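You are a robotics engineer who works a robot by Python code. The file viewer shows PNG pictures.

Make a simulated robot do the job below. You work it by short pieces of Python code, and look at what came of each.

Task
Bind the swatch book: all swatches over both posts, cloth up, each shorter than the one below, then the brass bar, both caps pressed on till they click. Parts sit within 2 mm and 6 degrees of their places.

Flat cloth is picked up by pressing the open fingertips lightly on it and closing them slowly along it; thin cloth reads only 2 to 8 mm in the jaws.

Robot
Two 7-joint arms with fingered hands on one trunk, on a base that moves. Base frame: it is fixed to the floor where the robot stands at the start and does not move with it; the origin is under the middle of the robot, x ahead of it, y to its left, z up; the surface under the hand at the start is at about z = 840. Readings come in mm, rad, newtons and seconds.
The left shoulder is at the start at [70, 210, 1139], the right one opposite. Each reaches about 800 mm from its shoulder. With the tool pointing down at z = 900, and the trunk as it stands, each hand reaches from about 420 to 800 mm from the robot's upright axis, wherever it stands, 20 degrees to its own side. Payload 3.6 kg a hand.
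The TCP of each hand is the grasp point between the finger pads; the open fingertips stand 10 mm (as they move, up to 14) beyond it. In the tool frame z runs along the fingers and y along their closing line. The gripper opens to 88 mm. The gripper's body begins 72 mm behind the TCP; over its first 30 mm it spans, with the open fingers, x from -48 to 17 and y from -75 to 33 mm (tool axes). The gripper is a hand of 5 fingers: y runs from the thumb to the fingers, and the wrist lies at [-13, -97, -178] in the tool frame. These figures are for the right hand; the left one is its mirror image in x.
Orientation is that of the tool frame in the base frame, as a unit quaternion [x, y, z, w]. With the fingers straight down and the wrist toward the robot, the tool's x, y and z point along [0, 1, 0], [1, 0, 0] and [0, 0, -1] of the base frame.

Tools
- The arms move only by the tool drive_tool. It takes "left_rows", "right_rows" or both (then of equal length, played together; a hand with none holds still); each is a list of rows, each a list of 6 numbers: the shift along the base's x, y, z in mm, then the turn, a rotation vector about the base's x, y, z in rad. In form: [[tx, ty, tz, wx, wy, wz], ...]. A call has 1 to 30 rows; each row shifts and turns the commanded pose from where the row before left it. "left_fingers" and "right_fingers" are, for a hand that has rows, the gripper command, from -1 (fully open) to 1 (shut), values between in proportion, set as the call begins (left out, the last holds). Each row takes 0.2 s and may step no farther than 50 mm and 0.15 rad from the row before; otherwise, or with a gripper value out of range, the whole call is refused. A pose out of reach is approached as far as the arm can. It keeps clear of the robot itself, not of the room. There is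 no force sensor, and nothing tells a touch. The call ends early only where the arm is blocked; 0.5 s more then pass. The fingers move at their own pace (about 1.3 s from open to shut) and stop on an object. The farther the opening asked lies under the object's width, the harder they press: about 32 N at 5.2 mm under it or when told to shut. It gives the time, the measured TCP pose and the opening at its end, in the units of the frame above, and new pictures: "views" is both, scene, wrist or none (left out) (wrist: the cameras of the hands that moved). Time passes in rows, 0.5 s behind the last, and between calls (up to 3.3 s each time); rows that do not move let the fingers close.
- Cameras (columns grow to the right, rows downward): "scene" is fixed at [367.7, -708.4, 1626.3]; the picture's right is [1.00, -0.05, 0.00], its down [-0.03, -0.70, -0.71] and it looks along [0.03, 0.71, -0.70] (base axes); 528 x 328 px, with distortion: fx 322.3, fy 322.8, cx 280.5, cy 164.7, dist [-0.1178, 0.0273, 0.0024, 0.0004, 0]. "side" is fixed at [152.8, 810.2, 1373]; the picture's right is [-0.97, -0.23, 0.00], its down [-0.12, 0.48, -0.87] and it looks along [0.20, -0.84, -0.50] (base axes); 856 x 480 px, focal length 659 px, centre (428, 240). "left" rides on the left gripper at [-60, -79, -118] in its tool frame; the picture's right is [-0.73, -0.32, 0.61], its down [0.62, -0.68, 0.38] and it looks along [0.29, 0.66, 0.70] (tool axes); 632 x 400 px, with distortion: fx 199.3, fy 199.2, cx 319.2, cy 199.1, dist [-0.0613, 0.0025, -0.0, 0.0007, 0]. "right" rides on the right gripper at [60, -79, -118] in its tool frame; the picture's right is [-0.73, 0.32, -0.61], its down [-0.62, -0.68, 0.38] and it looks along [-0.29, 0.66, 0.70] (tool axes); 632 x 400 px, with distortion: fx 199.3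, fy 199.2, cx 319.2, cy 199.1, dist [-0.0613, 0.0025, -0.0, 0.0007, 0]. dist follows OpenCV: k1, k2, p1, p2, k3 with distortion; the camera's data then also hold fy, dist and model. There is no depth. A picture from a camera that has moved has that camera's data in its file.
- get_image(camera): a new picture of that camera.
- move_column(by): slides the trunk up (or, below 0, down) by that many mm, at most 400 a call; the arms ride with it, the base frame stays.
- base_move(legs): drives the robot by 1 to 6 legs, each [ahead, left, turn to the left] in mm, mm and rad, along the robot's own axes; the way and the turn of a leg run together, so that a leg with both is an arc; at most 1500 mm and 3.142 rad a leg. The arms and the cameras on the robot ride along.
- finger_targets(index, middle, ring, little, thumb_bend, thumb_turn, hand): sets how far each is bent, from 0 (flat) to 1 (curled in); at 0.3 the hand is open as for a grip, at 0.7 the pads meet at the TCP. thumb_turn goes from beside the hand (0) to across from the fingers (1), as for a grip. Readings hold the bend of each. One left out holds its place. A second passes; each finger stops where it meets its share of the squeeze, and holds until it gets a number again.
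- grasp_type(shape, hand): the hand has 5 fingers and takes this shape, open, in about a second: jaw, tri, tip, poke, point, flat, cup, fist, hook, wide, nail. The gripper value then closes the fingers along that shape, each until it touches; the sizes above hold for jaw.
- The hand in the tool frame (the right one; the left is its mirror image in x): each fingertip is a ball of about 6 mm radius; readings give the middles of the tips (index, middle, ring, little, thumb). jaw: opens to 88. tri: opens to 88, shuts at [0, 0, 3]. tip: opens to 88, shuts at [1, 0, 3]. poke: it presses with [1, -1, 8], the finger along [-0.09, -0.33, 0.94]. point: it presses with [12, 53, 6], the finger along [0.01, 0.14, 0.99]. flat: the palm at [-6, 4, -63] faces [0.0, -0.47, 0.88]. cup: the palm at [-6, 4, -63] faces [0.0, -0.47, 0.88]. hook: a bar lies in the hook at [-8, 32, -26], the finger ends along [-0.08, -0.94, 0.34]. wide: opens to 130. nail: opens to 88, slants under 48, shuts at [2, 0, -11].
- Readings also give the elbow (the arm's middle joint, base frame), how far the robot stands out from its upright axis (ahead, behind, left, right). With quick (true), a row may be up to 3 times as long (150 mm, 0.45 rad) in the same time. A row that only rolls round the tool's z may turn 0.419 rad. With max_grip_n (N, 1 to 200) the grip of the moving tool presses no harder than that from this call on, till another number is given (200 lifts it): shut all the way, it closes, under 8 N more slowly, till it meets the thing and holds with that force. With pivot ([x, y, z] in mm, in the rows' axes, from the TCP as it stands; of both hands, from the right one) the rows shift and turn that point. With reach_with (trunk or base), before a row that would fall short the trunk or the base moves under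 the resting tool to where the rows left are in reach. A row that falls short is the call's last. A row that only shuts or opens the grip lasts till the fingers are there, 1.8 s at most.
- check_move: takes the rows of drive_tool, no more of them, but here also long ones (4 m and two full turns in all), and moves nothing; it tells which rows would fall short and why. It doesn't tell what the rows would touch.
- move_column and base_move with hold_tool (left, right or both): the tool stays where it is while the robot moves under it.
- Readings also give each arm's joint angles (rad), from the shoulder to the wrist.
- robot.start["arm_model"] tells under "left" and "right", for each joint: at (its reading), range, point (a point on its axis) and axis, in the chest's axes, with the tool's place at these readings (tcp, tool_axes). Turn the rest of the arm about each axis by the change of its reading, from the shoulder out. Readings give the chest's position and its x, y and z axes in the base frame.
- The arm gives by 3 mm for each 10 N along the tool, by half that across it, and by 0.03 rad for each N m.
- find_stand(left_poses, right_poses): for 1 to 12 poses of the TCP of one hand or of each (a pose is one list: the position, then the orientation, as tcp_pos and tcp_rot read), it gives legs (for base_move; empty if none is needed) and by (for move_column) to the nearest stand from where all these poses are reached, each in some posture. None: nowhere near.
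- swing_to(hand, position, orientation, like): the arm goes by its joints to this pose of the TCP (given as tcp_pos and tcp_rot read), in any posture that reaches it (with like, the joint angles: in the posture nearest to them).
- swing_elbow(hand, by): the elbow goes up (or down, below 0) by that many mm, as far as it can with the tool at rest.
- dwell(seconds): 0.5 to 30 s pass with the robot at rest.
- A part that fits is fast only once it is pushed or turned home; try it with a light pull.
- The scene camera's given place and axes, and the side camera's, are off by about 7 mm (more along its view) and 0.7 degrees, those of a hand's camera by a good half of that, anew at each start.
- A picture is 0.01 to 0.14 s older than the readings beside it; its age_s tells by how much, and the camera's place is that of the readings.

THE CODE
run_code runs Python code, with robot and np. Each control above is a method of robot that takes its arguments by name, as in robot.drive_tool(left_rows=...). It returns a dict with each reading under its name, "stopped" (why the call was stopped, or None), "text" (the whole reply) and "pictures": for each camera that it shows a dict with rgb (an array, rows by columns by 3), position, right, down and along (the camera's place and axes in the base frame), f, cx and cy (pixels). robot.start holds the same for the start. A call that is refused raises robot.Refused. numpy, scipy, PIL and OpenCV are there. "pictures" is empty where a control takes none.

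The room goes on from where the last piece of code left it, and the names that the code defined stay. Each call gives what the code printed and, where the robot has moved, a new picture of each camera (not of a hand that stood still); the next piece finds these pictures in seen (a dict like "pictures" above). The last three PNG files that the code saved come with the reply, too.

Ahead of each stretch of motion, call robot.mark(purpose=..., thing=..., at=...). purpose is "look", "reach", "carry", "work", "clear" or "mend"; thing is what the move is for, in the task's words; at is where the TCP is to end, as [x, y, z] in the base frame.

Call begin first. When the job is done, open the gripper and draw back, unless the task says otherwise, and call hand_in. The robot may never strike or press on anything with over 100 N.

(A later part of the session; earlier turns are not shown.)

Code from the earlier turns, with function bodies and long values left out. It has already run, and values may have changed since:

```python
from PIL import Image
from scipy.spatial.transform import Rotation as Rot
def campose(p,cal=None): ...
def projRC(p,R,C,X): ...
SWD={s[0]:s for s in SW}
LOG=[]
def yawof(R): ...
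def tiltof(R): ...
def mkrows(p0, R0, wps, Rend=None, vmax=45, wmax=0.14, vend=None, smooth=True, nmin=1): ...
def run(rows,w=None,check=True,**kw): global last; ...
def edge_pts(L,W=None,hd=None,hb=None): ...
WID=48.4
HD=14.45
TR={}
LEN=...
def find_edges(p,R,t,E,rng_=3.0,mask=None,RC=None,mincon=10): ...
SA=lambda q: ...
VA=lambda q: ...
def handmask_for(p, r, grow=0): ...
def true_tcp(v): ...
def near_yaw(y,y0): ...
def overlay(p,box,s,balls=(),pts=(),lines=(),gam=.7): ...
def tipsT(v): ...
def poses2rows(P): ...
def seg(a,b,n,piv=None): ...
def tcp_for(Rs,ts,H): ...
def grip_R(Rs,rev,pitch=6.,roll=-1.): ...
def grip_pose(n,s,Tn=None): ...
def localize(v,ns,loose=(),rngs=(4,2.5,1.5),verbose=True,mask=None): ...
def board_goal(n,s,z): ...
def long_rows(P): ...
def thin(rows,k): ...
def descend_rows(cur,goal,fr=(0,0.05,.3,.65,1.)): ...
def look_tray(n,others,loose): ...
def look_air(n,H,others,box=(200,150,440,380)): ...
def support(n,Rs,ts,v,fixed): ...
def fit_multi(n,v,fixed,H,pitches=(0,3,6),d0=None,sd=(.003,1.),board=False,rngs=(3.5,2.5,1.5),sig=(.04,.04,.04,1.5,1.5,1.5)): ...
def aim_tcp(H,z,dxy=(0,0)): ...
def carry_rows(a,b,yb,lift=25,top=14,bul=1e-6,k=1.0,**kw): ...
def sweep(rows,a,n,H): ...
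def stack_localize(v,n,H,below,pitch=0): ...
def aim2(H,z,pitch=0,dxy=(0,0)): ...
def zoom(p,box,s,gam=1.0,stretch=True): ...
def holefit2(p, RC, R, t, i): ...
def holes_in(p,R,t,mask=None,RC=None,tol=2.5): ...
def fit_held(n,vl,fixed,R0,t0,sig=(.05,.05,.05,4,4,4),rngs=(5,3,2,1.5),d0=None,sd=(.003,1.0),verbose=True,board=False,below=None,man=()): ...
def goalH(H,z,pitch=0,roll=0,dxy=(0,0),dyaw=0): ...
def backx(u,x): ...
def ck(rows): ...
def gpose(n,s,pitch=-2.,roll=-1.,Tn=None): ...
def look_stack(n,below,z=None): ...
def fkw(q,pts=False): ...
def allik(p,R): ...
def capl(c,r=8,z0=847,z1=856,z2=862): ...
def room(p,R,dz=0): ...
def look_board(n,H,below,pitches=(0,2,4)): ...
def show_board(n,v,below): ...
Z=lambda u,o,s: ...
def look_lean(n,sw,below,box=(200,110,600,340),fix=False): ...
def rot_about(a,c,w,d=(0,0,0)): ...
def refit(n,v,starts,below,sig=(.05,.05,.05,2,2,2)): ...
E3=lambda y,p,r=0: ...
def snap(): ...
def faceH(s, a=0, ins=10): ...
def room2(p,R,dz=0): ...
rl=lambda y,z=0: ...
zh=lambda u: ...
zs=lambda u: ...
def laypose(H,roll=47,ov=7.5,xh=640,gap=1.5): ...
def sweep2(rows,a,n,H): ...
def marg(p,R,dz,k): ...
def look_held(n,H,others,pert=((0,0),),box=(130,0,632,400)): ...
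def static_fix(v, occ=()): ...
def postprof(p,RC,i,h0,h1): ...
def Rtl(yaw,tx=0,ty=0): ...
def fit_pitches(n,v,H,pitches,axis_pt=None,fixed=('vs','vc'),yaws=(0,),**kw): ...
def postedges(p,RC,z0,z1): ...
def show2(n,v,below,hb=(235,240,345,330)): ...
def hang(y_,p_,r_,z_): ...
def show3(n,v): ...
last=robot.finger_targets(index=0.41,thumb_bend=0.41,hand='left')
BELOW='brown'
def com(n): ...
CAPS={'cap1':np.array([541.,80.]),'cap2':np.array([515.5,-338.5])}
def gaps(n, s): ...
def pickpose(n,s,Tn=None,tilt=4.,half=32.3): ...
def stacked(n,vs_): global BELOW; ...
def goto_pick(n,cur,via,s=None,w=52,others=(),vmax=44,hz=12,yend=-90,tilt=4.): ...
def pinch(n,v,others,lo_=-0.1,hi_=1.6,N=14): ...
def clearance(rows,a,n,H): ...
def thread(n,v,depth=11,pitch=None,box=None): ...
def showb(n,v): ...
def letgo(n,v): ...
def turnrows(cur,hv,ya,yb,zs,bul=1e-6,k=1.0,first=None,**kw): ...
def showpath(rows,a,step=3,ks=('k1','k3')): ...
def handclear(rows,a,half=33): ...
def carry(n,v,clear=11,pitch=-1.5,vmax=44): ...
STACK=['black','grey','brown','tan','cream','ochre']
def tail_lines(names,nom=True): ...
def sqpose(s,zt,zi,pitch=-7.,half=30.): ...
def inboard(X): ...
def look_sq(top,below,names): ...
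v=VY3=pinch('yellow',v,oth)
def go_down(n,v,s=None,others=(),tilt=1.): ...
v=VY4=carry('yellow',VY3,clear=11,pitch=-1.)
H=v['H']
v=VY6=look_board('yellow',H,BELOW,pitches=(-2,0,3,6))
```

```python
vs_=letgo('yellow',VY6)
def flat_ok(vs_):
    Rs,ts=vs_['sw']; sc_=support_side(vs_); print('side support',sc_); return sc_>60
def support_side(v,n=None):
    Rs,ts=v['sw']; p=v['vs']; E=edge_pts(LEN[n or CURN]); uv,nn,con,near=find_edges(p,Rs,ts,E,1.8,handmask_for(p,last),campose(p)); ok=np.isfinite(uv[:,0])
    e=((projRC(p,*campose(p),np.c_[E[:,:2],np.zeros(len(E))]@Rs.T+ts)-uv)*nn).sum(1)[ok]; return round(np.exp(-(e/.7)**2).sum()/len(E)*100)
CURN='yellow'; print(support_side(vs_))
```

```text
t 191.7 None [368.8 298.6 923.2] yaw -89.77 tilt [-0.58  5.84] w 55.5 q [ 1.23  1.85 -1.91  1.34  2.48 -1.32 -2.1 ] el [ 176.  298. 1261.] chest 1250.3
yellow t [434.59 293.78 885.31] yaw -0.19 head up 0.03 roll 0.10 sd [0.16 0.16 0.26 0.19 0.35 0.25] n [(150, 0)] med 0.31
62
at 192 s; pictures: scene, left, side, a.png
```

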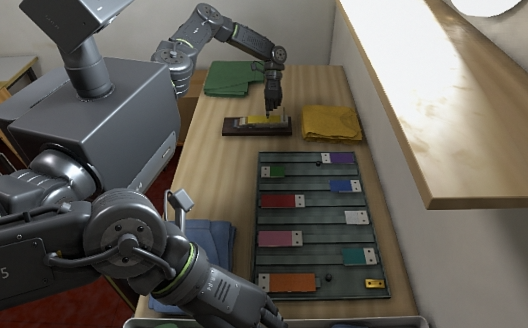

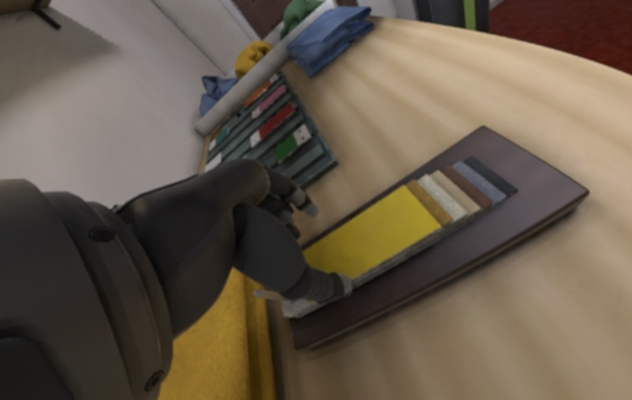

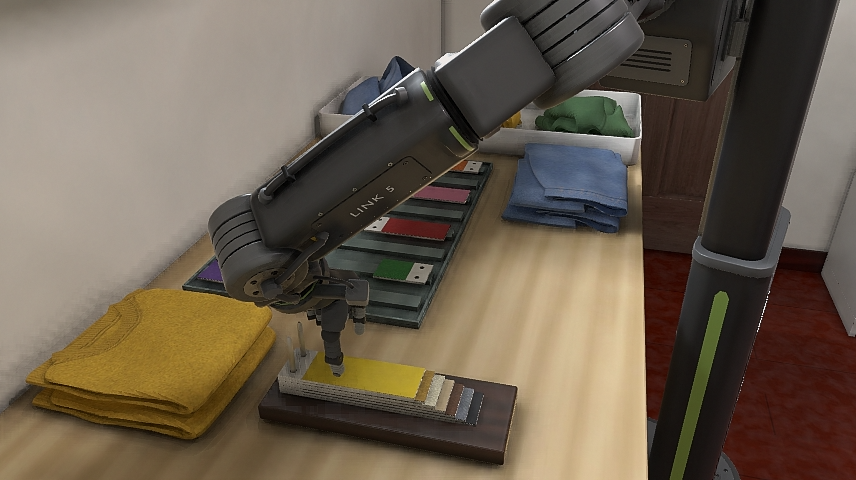

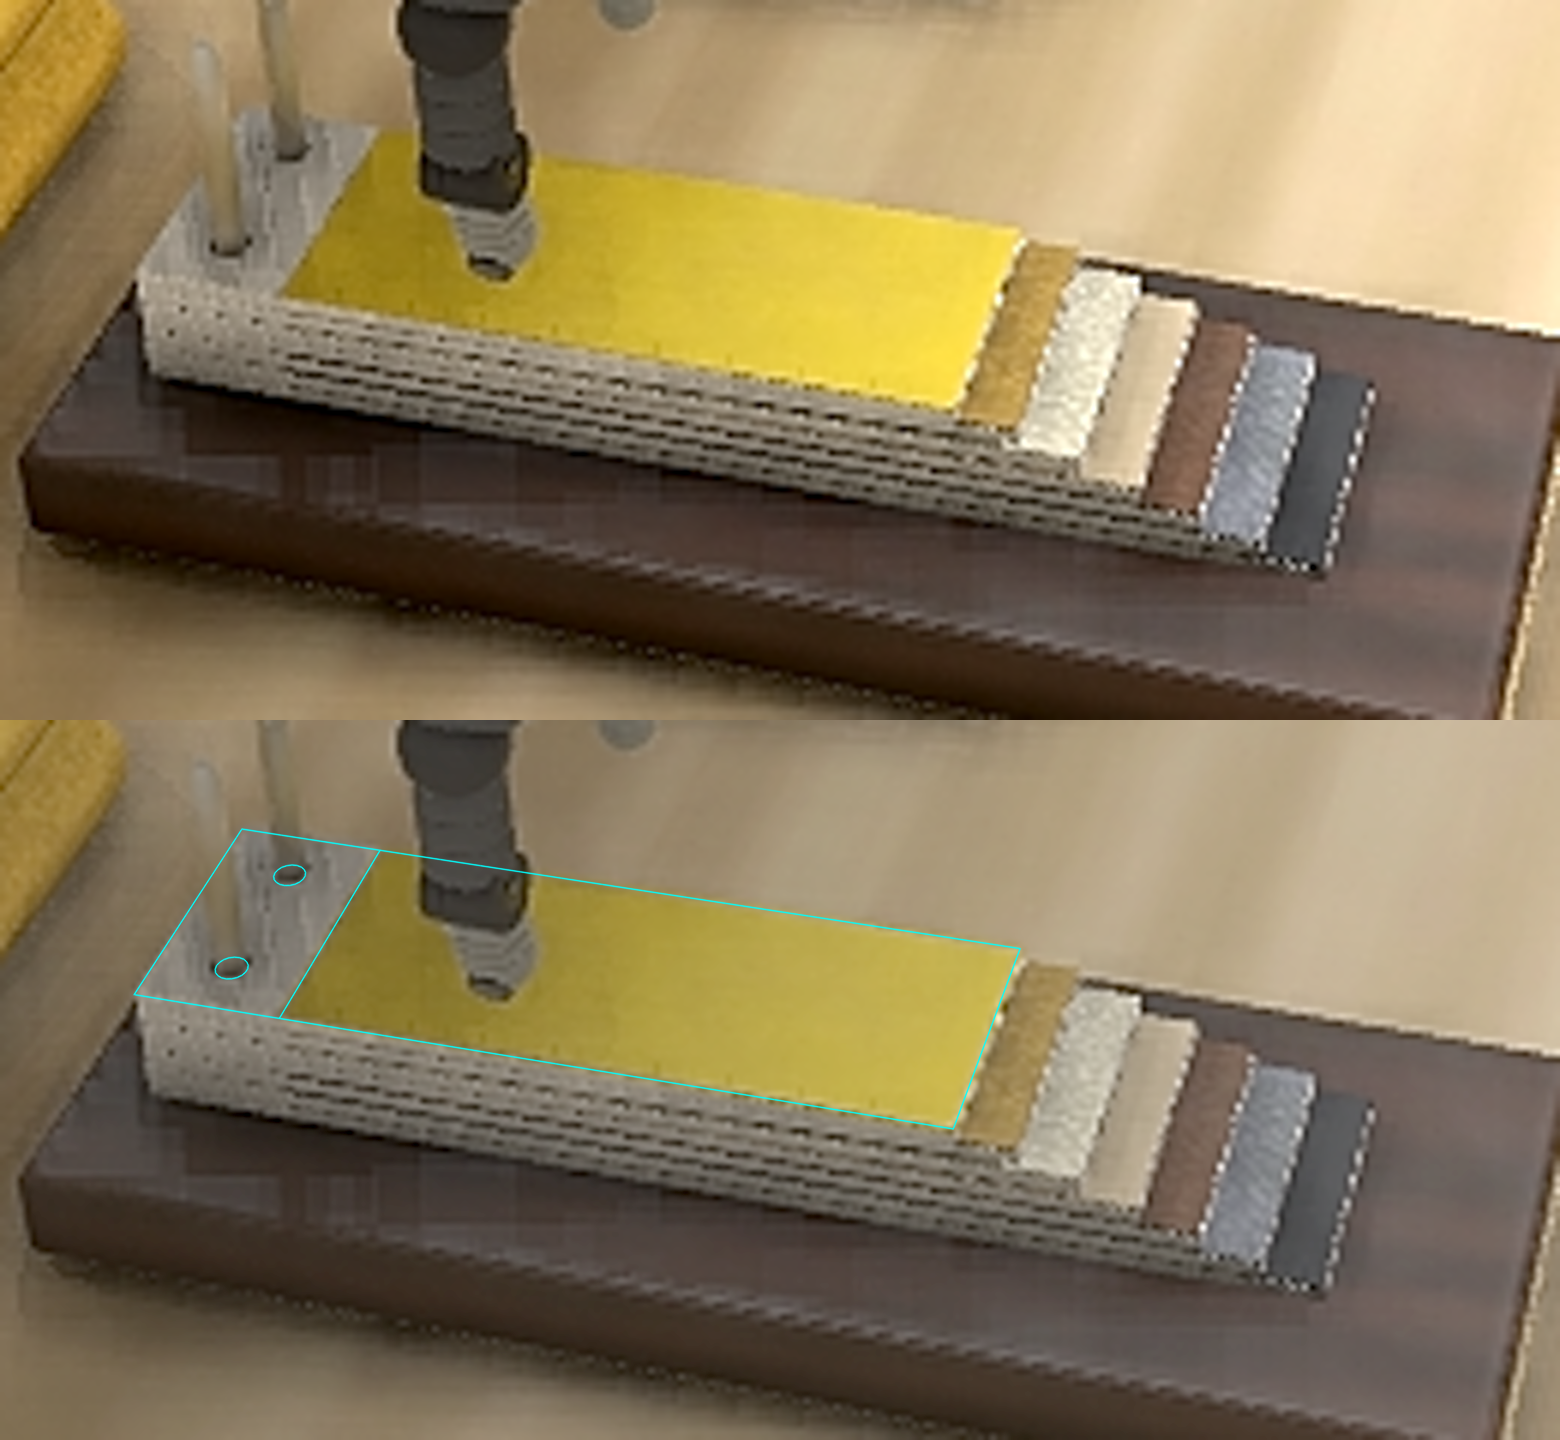

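```python
import inspect
names=[k for k,v in globals().items() if callable(v) and getattr(v,'__module__',None) in (None,'__main__','builtins') or (inspect.isfunction(v))]
print(LEN); print({n:(TR[n][1].round(1),round(np.degrees(np.arctan2(TR[n][0][1,0],TR[n][0][0,0])),1)) for n in TR}); print(HD,WID,CAPS,SWD)
print(last['left_tcp_pos'],last['left_joints'] if 'left_joints' in last else list(last.keys()))
```

```text
{'black': 219.6, 'grey': 209.3, 'brown': 198.5, 'tan': 187.2, 'cream': 176.6, 'ochre': 165.5, 'yellow': 154.6, 'orange': 143.4, 'red': 132.2, 'pink': 121.3, 'purple': 110.5, 'blue': 99.4, 'teal': 88.8, 'green': 77.7, 'white': 67.4}
{'black': (array([433.8, 294.6, 866.6]), np.float64(-1.2)), 'grey': (array([433.8, 294.6, 869.6]), np.float64(-1.2)), 'brown': (array([433.8, 294.6, 872.6]), np.float64(-1.2)), 'tan': (array([433.8, 294.6, 875.6]), np.float64(-1.2)), 'cream': (array([433.8, 294.6, 878.6]), np.float64(-1.2)), 'ochre': (array([434.1, 294.5, 881.6]), np.float64(-1.1)), 'yellow': (array([646.1, -95.8, 858.7]), np.float64(-1.7)), 'orange': (array([ 350.3, -346.6,  858.7]), np.float64(178.3)), 'red': (array([462.2, -86.3, 858.7]), np.float64(-1.7)), 'pink': (array([ 443.4, -219.4,  858.7]), np.float64(-1.7)), 'purple': (array([570.1, 100.8, 858.7]), np.float64(178.3)), 'blue': (array([649. , -31.2, 858.7]), np.float64(-1.7)), 'teal': (array([ 635.9, -283.5,  858.7]), np.float64(-1.7)), 'green': (array([358.5,  42.2, 858.7]), np.float64(178.3)), 'white': (array([ 644.5, -155.3,  858.7]), np.float64(-1.7))}
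14.45 48.4 {'cap1': array([541.,  80.]), 'cap2': array([ 515.5, -338.5])} {'black': ('black', 460, -152, 352, 0), 'grey': ('grey', 545, 38, 350, 1), 'brown': ('brown', 440, -283, 356, 0), 'tan': ('tan', 445, -21, 356, 0), 'cream': ('cream', 431, 104, 356, 1), 'ochre': ('ochre', 565, -221, 356, 0), 'yellow': ('yellow', 570, -92, 358, 0), 'orange': ('orange', 405, -345, 372, 1), 'red': ('red', 405, -83, 375, 0), 'pink': ('pink', 392, -215, 380, 0), 'purple': ('purple', 607, 101, 388, 1), 'blue': ('blue', 600, -27, 385, 0), 'teal': ('teal', 590, -280, 388, 0), 'green': ('green', 385, 43, 398, 1), 'white': ('white', 605, -152, 395, 0)}
[368.8, 298.6, 923.2] ['stopped', 'text', 't', 'left_tcp_pos', 'left_tcp_rot', 'left_gripper_width', 'left_shape', 'left_bend', 'left_fingertips', 'left_joint angles', 'left_elbow', 'right_tcp_pos', 'right_tcp_rot', 'right_gripper_width', 'right_shape', 'right_bend', 'right_fingertips', 'right_joint angles', 'right_elbow', "left joints allow a turn about the tool's z of", 'trunk travel left (down, up)', 'robot x, y, heading', 'stands out', 'chest position', 'chest axes', 'pictures']
at 192 s; pictures: none, as the robot has not moved
```

```python
v=snap()
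Image.fromarray(v['vc']['rgb']).resize((1056*3//2,656*3//2),Image.LANCZOS).save('a.png')
Image.fromarray(v['vs']['rgb']).resize((856*2,960),Image.LANCZOS).save('b.png')
Image.fromarray(v['rgb']).resize((1264,800),Image.LANCZOS).save('c.png')
print(vs_['sw'])
```

```text
(array([[ 1.,  0., -0.],
       [-0.,  1., -0.],
       [ 0.,  0.,  1.]]), array([434.59, 293.78, 885.31]))
at 192 s; pictures: a.png, b.png, c.png
```

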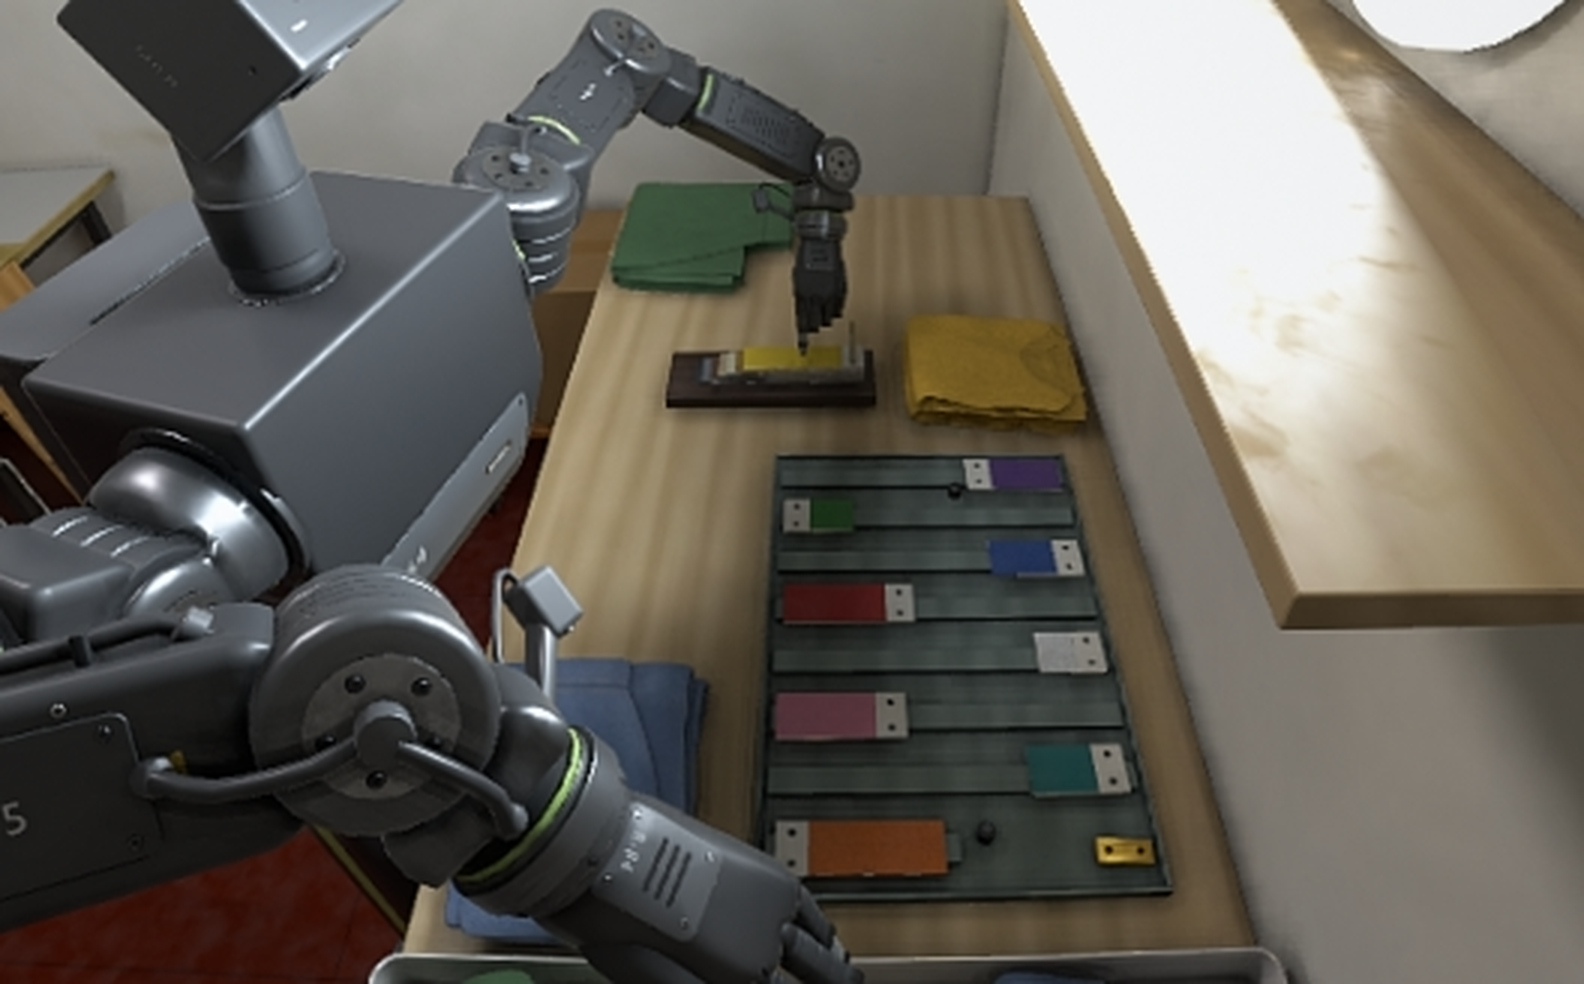

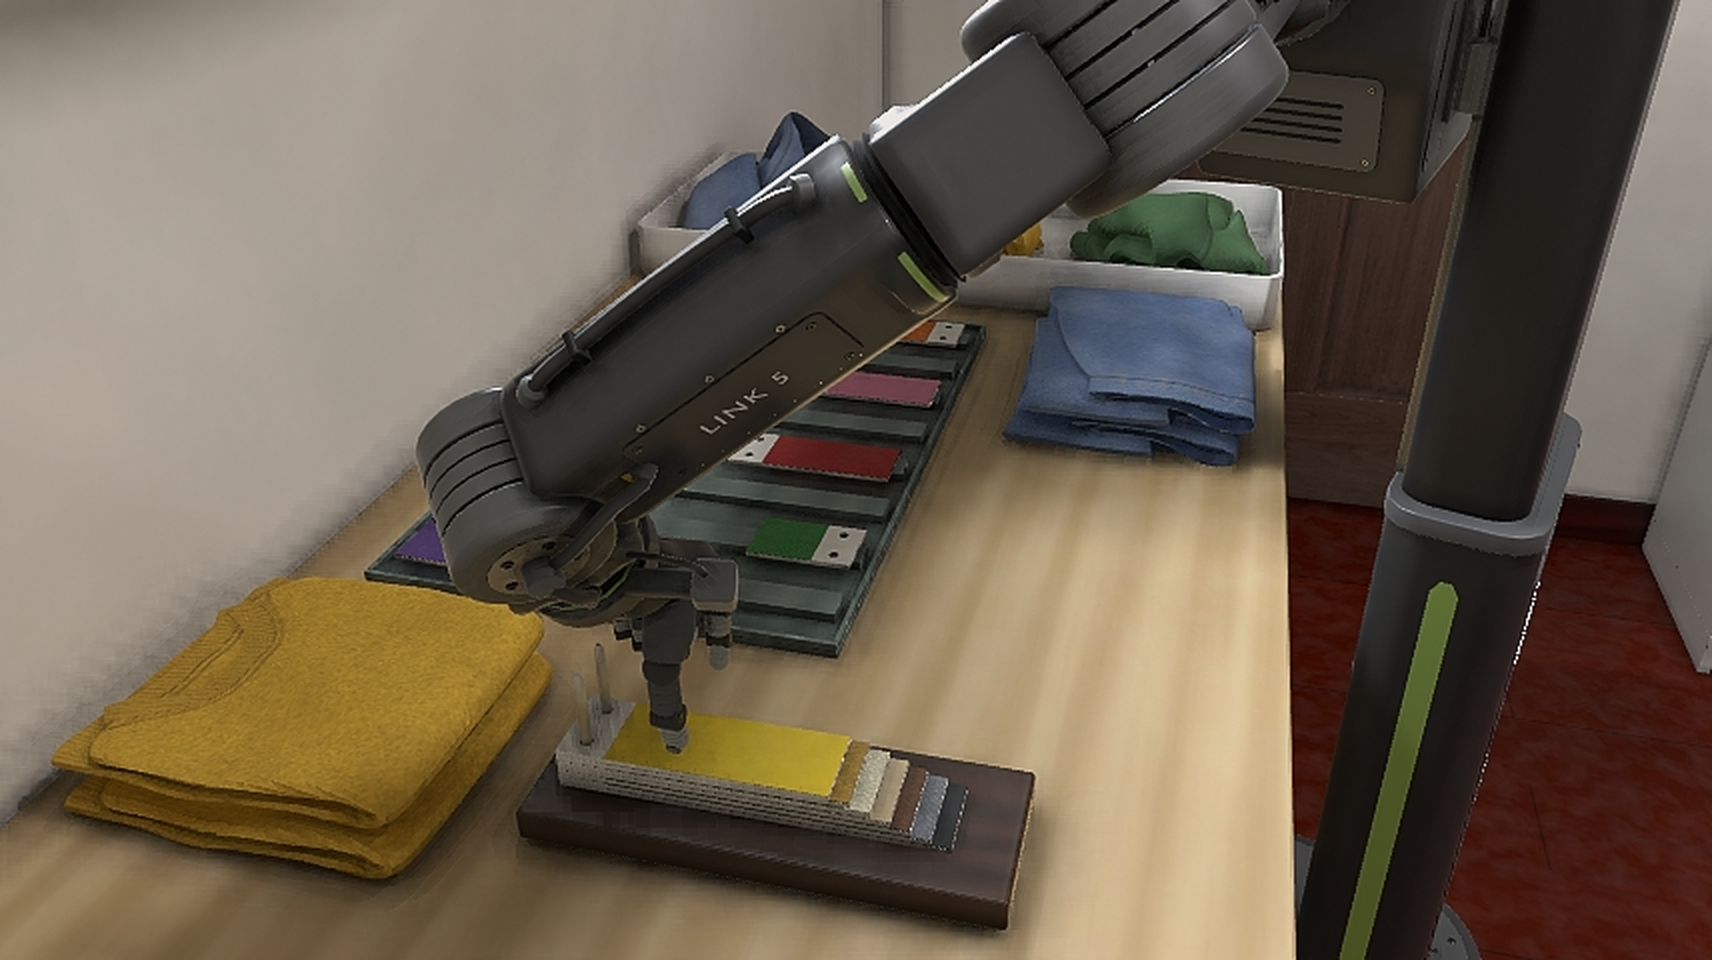

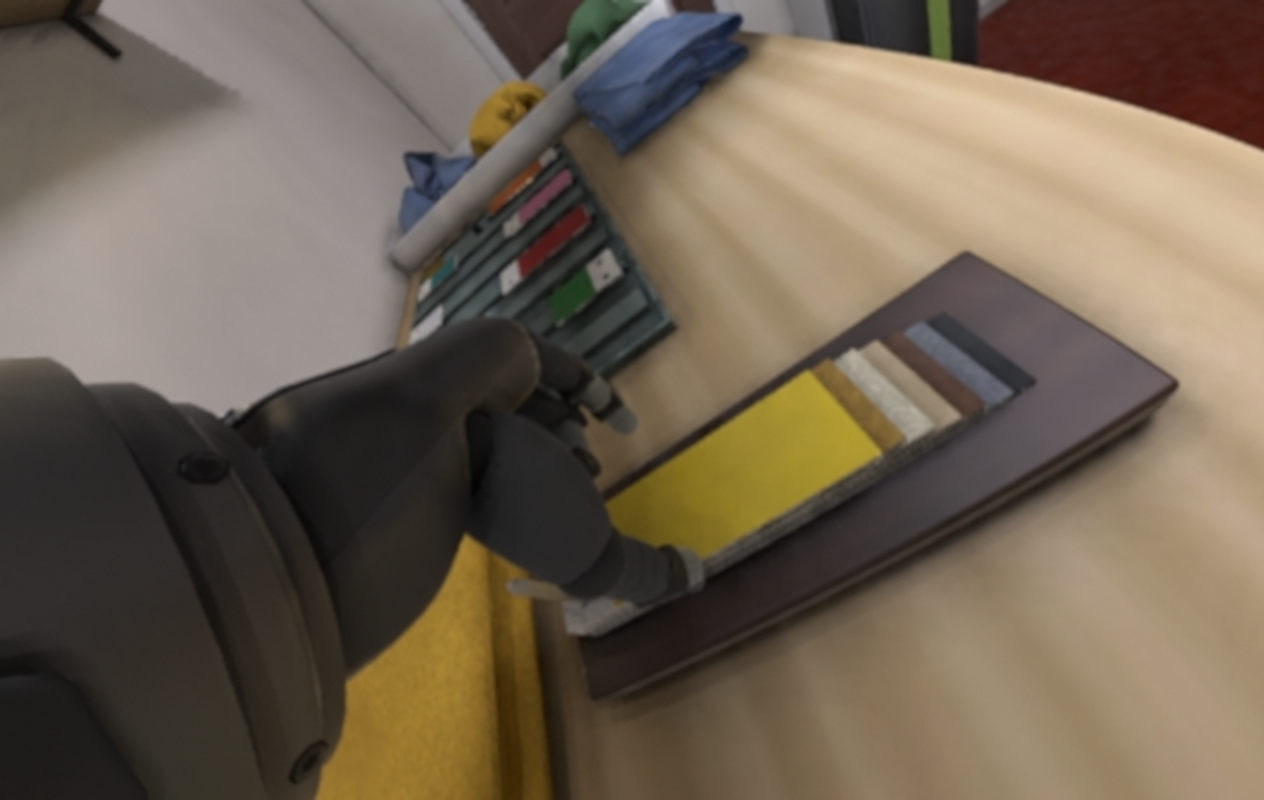

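```python
stacked('yellow',vs_); STACK.append('yellow'); print(TR['yellow'][1])
cur=true_tcp(VY6); print(cur[0],yawof(cur[1]),np.degrees(tiltof(cur[1])))
n='orange'; s=com(n)+2; print(s,gaps(n,s))
g=pickpose(n,s,tilt=1.); print(g[0],yawof(g[1]),np.degrees(tiltof(g[1])))
hv=g[0]+[0,0,12]
via=[(366,230,926,-90.3),(405,-270,900,-91.5)]
rows=mkrows(cur[0],cur[1],via+[(*hv,near_yaw(yawof(g[1]),-90))],Rend=g[1],vmax=46); print(len(rows),handclear(rows,cur),ck(rows+[[0,0,-12,0,0,0]]))
showpath(rows,cur,3,ks=('k0','k1','k2','k3'))
print(last['right_tcp_pos'],last['left_joint angles'])
```

```text
[434.1  294.48 884.6 ]
[369.06 296.05 923.91] -89.87346069535432 [-0.66  5.68  0.  ]
59.25 [30.0, 30.0]
[ 409.52 -348.34  859.72] -91.65214565750152 [-0.87  1.03 -0.  ]
16 (25.6, array([369., 290., 924.])) OK
[366. 195. 926.] -90 ['k0 psi -1.48..0.61 best 0.56 q [-0.1  2.  -1.   1.8 -0.1  0.9  0.8] el [ 249.  263. 1352.]', 'k1 psi -1.48..0.17 best 0.39 q [ 1.   1.9 -1.7  1.8  2.4 -1.  -1.9] el [ 169.  300. 1286.]', 'k2 psi -0.35..0.79 best 0.28 q [2.6 1.  2.3 1.8 0.3 0.9 0.4] el [ 307.  221. 1370.]', 'k3 psi -0.09..0.17 best 0.17 q [ 2.5  0.9  2.3  1.8 -2.7 -0.9 -2.8] el [ 321.  209. 1371.]']
[374.  57. 923.] -91 ['k0 psi -1.66..0.09 best 0.40 q [ 1.4  1.8 -2.   2.1 -1.1  0.8  1.8] el [ 190.  299. 1244.]', 'k1 psi -1.66..-0.09 best 0.40 q [ 1.4  1.8 -2.   2.1  2.  -0.8 -1.3] el [ 190.  299. 1244.]', 'k2 psi -1.83..0.87 best 0.23 q [-0.9  1.1  0.6  2.1 -1.4  1.2  2. ] el [ 143.  287. 1149.]', 'k3 psi -1.83..0.87 best 0.23 q [-0.9  1.1  0.6  2.1  1.8 -1.2 -1.2] el [ 143.  287. 1149.]']
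[388. -80. 917.] -91 ['k0 psi -1.05..-0.35 best 0.22 q [-0.9  2.3  0.1  2.2  0.6  0.1  0.7] el [ 376.  163. 1345.]', 'k1 psi -1.05..-0.52 best 0.22 q [-0.9  2.3  0.1  2.2 -2.6 -0.1 -2.5] el [ 376.  163. 1345.]', 'k2 psi -2.18..0.79 best 0.30 q [-0.1  1.1 -0.3  2.2 -1.7  1.1  2.4] el [ 232.  251. 1107.]', 'k3 psi -2.18..-1.13 best 0.30 q [-0.1  1.1 -0.3  2.2  1.4 -1.1 -0.7] el [ 232.  251. 1107.]']
[ 401. -216.  906.] -91 ['k2 psi -2.44..-0.87 best 0.22 q [ 0.4  0.7 -0.7  2.1 -2.   1.2  2.7] el [ 300.  145. 1037.]', 'k3 psi -2.44..-0.87 best 0.43 q [ 0.6  0.9 -1.1  2.1  1.2 -1.  -0.3] el [ 336.  162. 1086.]']
[ 409. -334.  878.] -92 ['k2 psi -2.71..-0.70 best 0.29 q [ 1.6  0.4 -2.3  1.8 -2.1  0.2 -2.6] el [ 443.  -11. 1241.]', 'k3 psi -2.71..-0.70 best 0.73 q [ 1.2  0.5 -1.8  1.8  1.2 -0.6  0.1] el [ 421.   42. 1146.]']
[ 410. -348.  872.] -92 ['k2 psi -2.79..-0.70 best 0.29 q [ 1.6  0.3 -2.3  1.7 -2.1  0.2 -2.6] el [ 442.  -25. 1236.]', 'k3 psi -2.79..-0.70 best 0.78 q [ 1.2  0.5 -1.8  1.7  1.2 -0.6  0.1] el [ 422.   27. 1143.]']
[335.9, -563.7, 1208.9] [1.227, 1.847, -1.908, 1.344, 2.475, -1.316, -2.101]
at 192 s; pictures: scene, side
```

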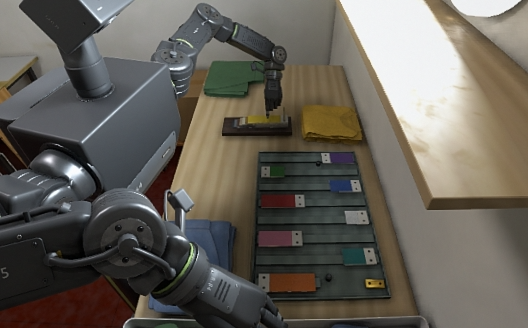

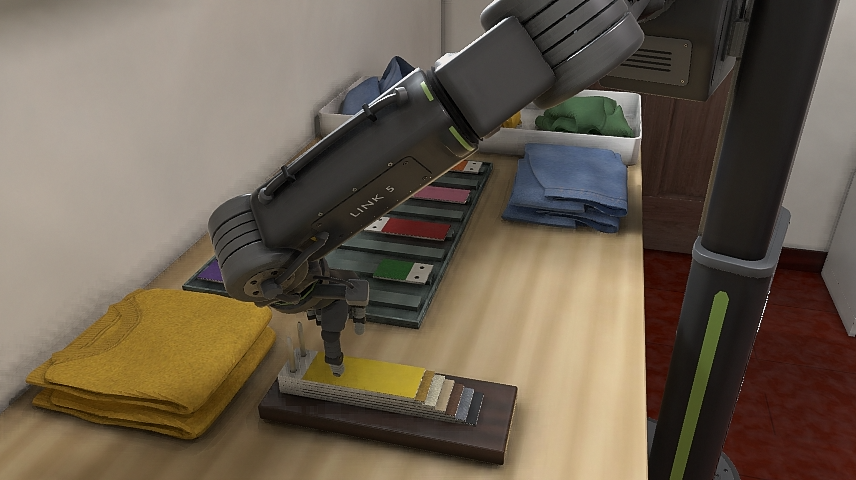

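```python
print(type(LOG),len(LOG))
for r in LOG:
    try:
        R=Rot.from_quat(r['left_tcp_rot']).as_matrix()
        print(round(r['t'],1),np.round(r['left_tcp_pos']),round(yawof(R)),np.round(r['left_joint angles'],1),round(r['chest position'][2]))
    except Exception as e: print(type(r),e); break
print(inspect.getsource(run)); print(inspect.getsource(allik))
```

```text
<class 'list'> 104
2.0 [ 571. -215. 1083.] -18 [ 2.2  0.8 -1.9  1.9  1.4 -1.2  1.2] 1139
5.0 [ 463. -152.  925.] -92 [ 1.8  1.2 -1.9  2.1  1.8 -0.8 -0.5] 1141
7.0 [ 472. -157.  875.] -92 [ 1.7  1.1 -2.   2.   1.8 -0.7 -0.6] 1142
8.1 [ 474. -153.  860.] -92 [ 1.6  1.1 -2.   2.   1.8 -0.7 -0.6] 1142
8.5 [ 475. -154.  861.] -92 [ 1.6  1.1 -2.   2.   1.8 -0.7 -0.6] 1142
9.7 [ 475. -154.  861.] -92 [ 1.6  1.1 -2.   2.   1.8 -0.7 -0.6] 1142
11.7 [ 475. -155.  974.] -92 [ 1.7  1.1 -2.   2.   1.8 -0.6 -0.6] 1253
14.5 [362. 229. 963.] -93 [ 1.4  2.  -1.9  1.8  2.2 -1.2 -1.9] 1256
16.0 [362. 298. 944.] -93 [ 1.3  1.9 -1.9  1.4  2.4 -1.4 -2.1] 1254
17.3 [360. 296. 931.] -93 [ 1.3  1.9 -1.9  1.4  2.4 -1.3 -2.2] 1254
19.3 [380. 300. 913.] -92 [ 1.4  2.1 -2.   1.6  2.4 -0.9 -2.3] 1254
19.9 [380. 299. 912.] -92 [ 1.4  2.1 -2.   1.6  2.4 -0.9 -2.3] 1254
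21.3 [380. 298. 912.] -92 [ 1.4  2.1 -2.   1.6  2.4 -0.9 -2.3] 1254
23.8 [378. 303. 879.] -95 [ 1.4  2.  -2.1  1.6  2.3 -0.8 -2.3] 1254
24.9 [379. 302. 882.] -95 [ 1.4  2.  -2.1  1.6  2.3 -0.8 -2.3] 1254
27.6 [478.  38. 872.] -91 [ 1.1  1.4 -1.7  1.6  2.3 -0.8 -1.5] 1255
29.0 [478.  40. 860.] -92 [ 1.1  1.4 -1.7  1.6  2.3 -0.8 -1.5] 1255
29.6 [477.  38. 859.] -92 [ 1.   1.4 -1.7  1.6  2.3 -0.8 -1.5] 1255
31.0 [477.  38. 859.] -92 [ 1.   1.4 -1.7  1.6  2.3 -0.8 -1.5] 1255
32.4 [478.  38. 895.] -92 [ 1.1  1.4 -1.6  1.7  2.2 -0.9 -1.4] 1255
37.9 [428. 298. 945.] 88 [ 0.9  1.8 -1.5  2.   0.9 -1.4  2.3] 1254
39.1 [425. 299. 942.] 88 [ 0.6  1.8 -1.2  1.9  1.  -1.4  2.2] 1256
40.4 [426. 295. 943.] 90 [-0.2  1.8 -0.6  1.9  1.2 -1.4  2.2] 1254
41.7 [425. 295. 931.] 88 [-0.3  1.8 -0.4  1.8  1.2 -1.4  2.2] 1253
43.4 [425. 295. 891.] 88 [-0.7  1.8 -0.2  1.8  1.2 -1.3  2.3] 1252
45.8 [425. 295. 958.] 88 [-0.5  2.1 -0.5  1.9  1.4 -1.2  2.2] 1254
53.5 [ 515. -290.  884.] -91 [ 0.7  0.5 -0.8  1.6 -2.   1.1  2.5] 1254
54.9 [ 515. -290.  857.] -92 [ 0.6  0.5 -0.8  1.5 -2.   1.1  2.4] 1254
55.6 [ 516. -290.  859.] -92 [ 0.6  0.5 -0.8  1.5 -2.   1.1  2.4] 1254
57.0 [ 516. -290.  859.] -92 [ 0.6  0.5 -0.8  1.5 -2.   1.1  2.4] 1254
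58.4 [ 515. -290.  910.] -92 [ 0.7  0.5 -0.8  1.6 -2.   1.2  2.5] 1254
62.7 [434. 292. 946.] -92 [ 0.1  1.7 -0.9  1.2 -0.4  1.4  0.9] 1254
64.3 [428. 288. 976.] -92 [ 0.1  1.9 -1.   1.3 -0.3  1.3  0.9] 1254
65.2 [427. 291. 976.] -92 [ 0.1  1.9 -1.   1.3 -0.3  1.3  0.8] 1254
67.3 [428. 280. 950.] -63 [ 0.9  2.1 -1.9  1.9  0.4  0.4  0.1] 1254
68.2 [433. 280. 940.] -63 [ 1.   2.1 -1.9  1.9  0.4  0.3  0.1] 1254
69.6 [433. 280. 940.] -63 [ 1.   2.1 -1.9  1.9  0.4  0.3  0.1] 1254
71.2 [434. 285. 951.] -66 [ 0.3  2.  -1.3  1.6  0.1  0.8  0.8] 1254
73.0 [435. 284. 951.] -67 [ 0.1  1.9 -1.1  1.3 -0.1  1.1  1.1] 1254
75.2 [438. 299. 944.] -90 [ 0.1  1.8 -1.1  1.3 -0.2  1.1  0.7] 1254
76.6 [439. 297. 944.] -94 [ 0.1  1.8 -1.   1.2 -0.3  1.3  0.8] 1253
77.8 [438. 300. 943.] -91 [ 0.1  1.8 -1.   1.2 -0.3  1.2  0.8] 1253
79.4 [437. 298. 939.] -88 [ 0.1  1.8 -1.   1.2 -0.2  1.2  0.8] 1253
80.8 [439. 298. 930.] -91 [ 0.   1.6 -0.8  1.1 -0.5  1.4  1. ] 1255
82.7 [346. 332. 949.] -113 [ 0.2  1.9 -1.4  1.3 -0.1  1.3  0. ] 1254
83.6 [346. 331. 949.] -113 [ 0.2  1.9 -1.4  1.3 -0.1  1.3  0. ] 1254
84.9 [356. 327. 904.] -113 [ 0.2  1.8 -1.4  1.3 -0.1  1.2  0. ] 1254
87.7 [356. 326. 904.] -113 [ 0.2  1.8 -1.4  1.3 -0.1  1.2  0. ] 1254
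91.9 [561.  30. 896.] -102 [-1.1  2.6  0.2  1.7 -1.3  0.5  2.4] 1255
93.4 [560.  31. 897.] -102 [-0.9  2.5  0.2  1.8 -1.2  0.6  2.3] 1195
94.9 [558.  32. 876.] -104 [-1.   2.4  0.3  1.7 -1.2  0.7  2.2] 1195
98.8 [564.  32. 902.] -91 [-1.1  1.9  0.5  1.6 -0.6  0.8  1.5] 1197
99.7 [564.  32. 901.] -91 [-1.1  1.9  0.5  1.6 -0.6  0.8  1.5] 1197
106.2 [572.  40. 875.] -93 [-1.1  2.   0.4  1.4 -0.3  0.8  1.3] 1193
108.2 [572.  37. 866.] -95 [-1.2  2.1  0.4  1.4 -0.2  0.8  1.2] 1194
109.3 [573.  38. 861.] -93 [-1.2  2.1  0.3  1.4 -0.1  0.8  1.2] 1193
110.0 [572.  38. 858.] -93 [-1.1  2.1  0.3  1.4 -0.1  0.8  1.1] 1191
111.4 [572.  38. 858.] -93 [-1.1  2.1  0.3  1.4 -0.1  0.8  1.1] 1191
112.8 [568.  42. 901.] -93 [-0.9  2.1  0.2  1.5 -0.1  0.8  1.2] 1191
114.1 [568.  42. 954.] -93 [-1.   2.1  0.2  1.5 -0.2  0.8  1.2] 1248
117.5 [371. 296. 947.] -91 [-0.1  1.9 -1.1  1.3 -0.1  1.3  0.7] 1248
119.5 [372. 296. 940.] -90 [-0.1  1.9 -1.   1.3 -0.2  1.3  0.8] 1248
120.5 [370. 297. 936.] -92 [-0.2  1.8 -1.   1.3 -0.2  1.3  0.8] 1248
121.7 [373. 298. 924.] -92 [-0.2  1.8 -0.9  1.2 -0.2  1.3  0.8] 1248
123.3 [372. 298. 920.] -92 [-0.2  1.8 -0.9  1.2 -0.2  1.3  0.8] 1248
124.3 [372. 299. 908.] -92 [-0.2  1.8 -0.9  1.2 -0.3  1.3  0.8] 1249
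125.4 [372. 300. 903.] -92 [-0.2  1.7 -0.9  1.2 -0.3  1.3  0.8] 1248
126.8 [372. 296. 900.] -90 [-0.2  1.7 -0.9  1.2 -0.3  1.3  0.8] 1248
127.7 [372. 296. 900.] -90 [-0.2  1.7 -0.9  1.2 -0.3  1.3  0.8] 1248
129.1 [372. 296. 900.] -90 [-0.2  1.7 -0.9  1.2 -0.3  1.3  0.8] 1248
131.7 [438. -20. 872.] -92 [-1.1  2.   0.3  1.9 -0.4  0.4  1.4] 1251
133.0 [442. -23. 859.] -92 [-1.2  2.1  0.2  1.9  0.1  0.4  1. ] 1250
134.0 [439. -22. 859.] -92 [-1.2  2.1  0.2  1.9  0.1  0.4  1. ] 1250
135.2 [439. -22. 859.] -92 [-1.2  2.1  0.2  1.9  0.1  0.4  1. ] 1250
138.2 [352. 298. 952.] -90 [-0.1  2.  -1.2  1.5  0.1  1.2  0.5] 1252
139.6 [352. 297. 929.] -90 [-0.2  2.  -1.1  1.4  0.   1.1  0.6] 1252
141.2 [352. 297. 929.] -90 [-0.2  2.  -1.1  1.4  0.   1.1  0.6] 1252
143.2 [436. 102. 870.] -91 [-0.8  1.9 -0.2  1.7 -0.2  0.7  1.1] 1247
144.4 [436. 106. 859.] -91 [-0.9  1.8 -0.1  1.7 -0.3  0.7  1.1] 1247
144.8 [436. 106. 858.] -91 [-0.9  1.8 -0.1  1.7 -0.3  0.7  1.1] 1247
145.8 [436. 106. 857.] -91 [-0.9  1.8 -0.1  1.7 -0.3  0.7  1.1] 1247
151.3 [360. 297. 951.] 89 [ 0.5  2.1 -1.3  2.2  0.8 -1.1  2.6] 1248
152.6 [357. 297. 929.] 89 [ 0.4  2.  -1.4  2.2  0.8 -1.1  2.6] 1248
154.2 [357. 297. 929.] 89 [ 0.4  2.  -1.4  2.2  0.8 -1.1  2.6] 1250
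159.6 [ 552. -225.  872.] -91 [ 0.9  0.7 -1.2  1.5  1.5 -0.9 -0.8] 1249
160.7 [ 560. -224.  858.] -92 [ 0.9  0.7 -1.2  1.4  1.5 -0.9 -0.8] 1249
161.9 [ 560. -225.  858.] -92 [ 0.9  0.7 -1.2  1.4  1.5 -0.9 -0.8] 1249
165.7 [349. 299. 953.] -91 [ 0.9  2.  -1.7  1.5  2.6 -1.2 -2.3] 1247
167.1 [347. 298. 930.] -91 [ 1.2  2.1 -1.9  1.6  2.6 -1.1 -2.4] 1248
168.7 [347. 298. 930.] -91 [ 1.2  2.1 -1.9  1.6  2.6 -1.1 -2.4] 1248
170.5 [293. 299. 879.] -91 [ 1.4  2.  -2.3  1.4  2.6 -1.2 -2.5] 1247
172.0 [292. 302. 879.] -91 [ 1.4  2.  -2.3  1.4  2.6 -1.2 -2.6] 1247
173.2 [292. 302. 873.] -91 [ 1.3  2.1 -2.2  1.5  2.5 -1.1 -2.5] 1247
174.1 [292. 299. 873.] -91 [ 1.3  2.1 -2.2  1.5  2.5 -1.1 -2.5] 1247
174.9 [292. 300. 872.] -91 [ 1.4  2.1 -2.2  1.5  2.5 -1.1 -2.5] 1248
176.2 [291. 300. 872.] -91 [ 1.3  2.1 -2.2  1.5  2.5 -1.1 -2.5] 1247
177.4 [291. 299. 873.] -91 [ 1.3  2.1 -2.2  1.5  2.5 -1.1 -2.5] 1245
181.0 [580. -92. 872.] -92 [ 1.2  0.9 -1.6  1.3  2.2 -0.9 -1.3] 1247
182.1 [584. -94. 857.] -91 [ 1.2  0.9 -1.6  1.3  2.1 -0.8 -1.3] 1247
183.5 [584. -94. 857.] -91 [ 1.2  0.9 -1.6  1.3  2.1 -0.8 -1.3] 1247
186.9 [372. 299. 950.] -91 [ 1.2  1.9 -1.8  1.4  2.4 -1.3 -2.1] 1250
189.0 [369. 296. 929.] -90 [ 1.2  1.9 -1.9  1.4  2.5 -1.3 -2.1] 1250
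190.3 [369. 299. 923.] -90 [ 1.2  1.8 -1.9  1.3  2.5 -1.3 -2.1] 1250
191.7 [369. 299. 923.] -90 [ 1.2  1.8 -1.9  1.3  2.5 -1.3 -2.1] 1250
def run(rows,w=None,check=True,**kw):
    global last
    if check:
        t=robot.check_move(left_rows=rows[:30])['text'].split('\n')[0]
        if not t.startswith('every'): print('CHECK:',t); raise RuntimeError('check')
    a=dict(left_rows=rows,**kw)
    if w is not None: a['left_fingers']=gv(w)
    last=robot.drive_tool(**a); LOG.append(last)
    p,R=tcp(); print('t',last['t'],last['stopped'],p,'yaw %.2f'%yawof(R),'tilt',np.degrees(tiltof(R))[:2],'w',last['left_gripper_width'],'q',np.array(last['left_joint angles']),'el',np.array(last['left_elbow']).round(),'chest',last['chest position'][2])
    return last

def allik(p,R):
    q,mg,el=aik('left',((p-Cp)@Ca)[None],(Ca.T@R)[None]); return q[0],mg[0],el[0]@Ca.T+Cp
at 192 s; pictures: none, as the robot has not moved
```

```python
n='orange'; CURN=n
via=[(368,230,926,-90.3),(450,-60,915,-91),(428,-290,892,-91.5)]
rows=mkrows(cur[0],cur[1],via+[(*hv,near_yaw(yawof(g[1]),-90))],Rend=g[1],vmax=46); print(len(rows),handclear(rows,cur),ck(rows+[[0,0,-12,0,0,0]]))
VO1=goto_pick(n,cur,via,others=['pink'],tilt=1.,vmax=46)
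```

```text
17 (25.5, array([369., 290., 924.])) OK
17 rows
t 195.7 None [ 411.4 -347.7  871.5] yaw -91.26 tilt [-0.9   1.27] w 53.0 q [ 1.17  0.51 -1.72  1.75  1.14 -0.65  0.06] el [ 421.   32. 1134.] chest 1247.4
d [0.05 0.03 0.  ] [-0.4   0.16  2.74] sd [1.34 1.34 0.31] true tcp [ 411.   -347.73  873.02] {'orange': (89, 2, [1.6, -0.6, -0.2]), 'pink': (0, 0, [0.0, 0.0, 0.0])}
tcp in swatch frame [-59.08  -1.49  14.3 ] tips [[-59.7, 30.0, 10.2], [-67.2, -6.0, 52.5], [-80.8, -7.7, 60.0], [-90.3, -9.5, 65.6], [-57.9, -34.8, 10.7]]
at 196 s; pictures: scene, left, side, a.png
```

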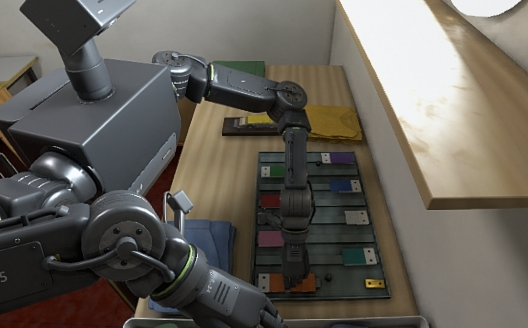

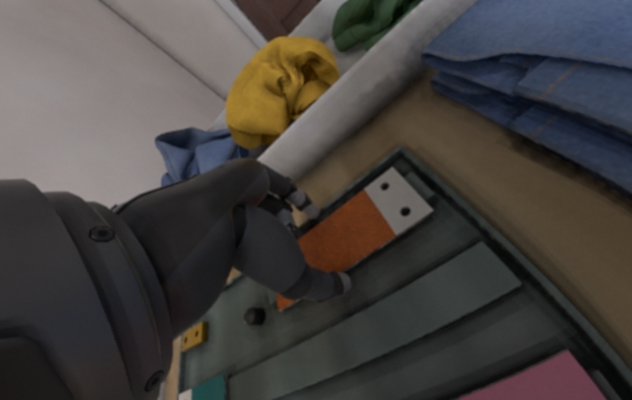

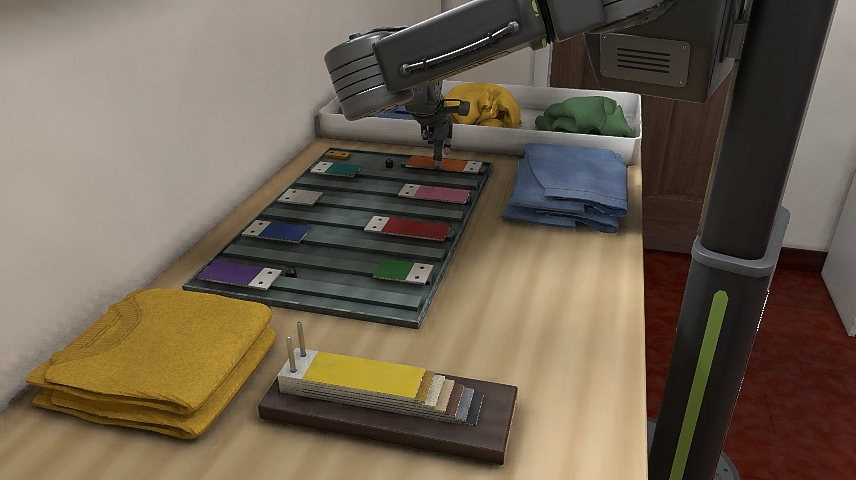

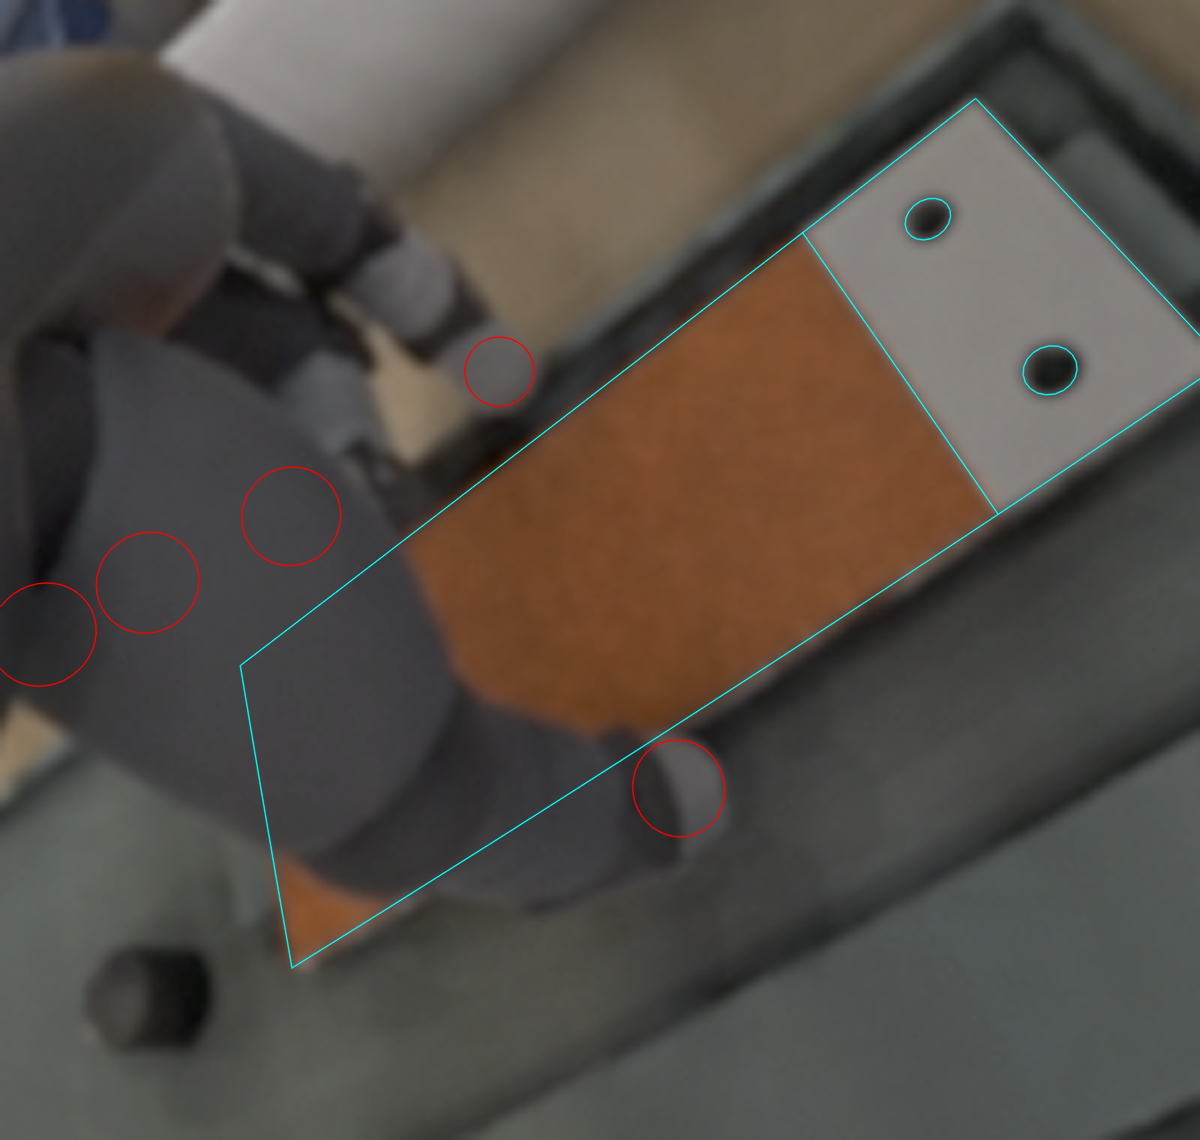

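```python
VO2=go_down('orange',VO1,others=[],tilt=1.)
```

```text
move [  0.12  -1.5  -13.3 ]
t 197.4 None [ 411.3 -348.3  858.8] yaw -91.83 tilt [-0.78  1.27] w 53.0 q [ 1.15  0.5  -1.73  1.72  1.14 -0.63  0.03] el [ 416.   34. 1132.] chest 1247.4
d [ 0.06 -0.02 -0.  ] [-0.   -0.01  1.95] sd [1.34 1.34 0.28] true tcp [ 410.63 -347.89  860.1 ] {'orange': (81, 2, [0.0, 0.0, 0.3])}
tcp in swatch frame [-58.71  -0.97   1.38] tips [[-58.9, 30.5, -2.8], [-66.9, -5.2, 39.6], [-80.5, -6.7, 47.1], [-90.0, -8.5, 52.7], [-58.0, -34.3, -2.2]]
at 197 s; pictures: scene, left, side, a.png
```

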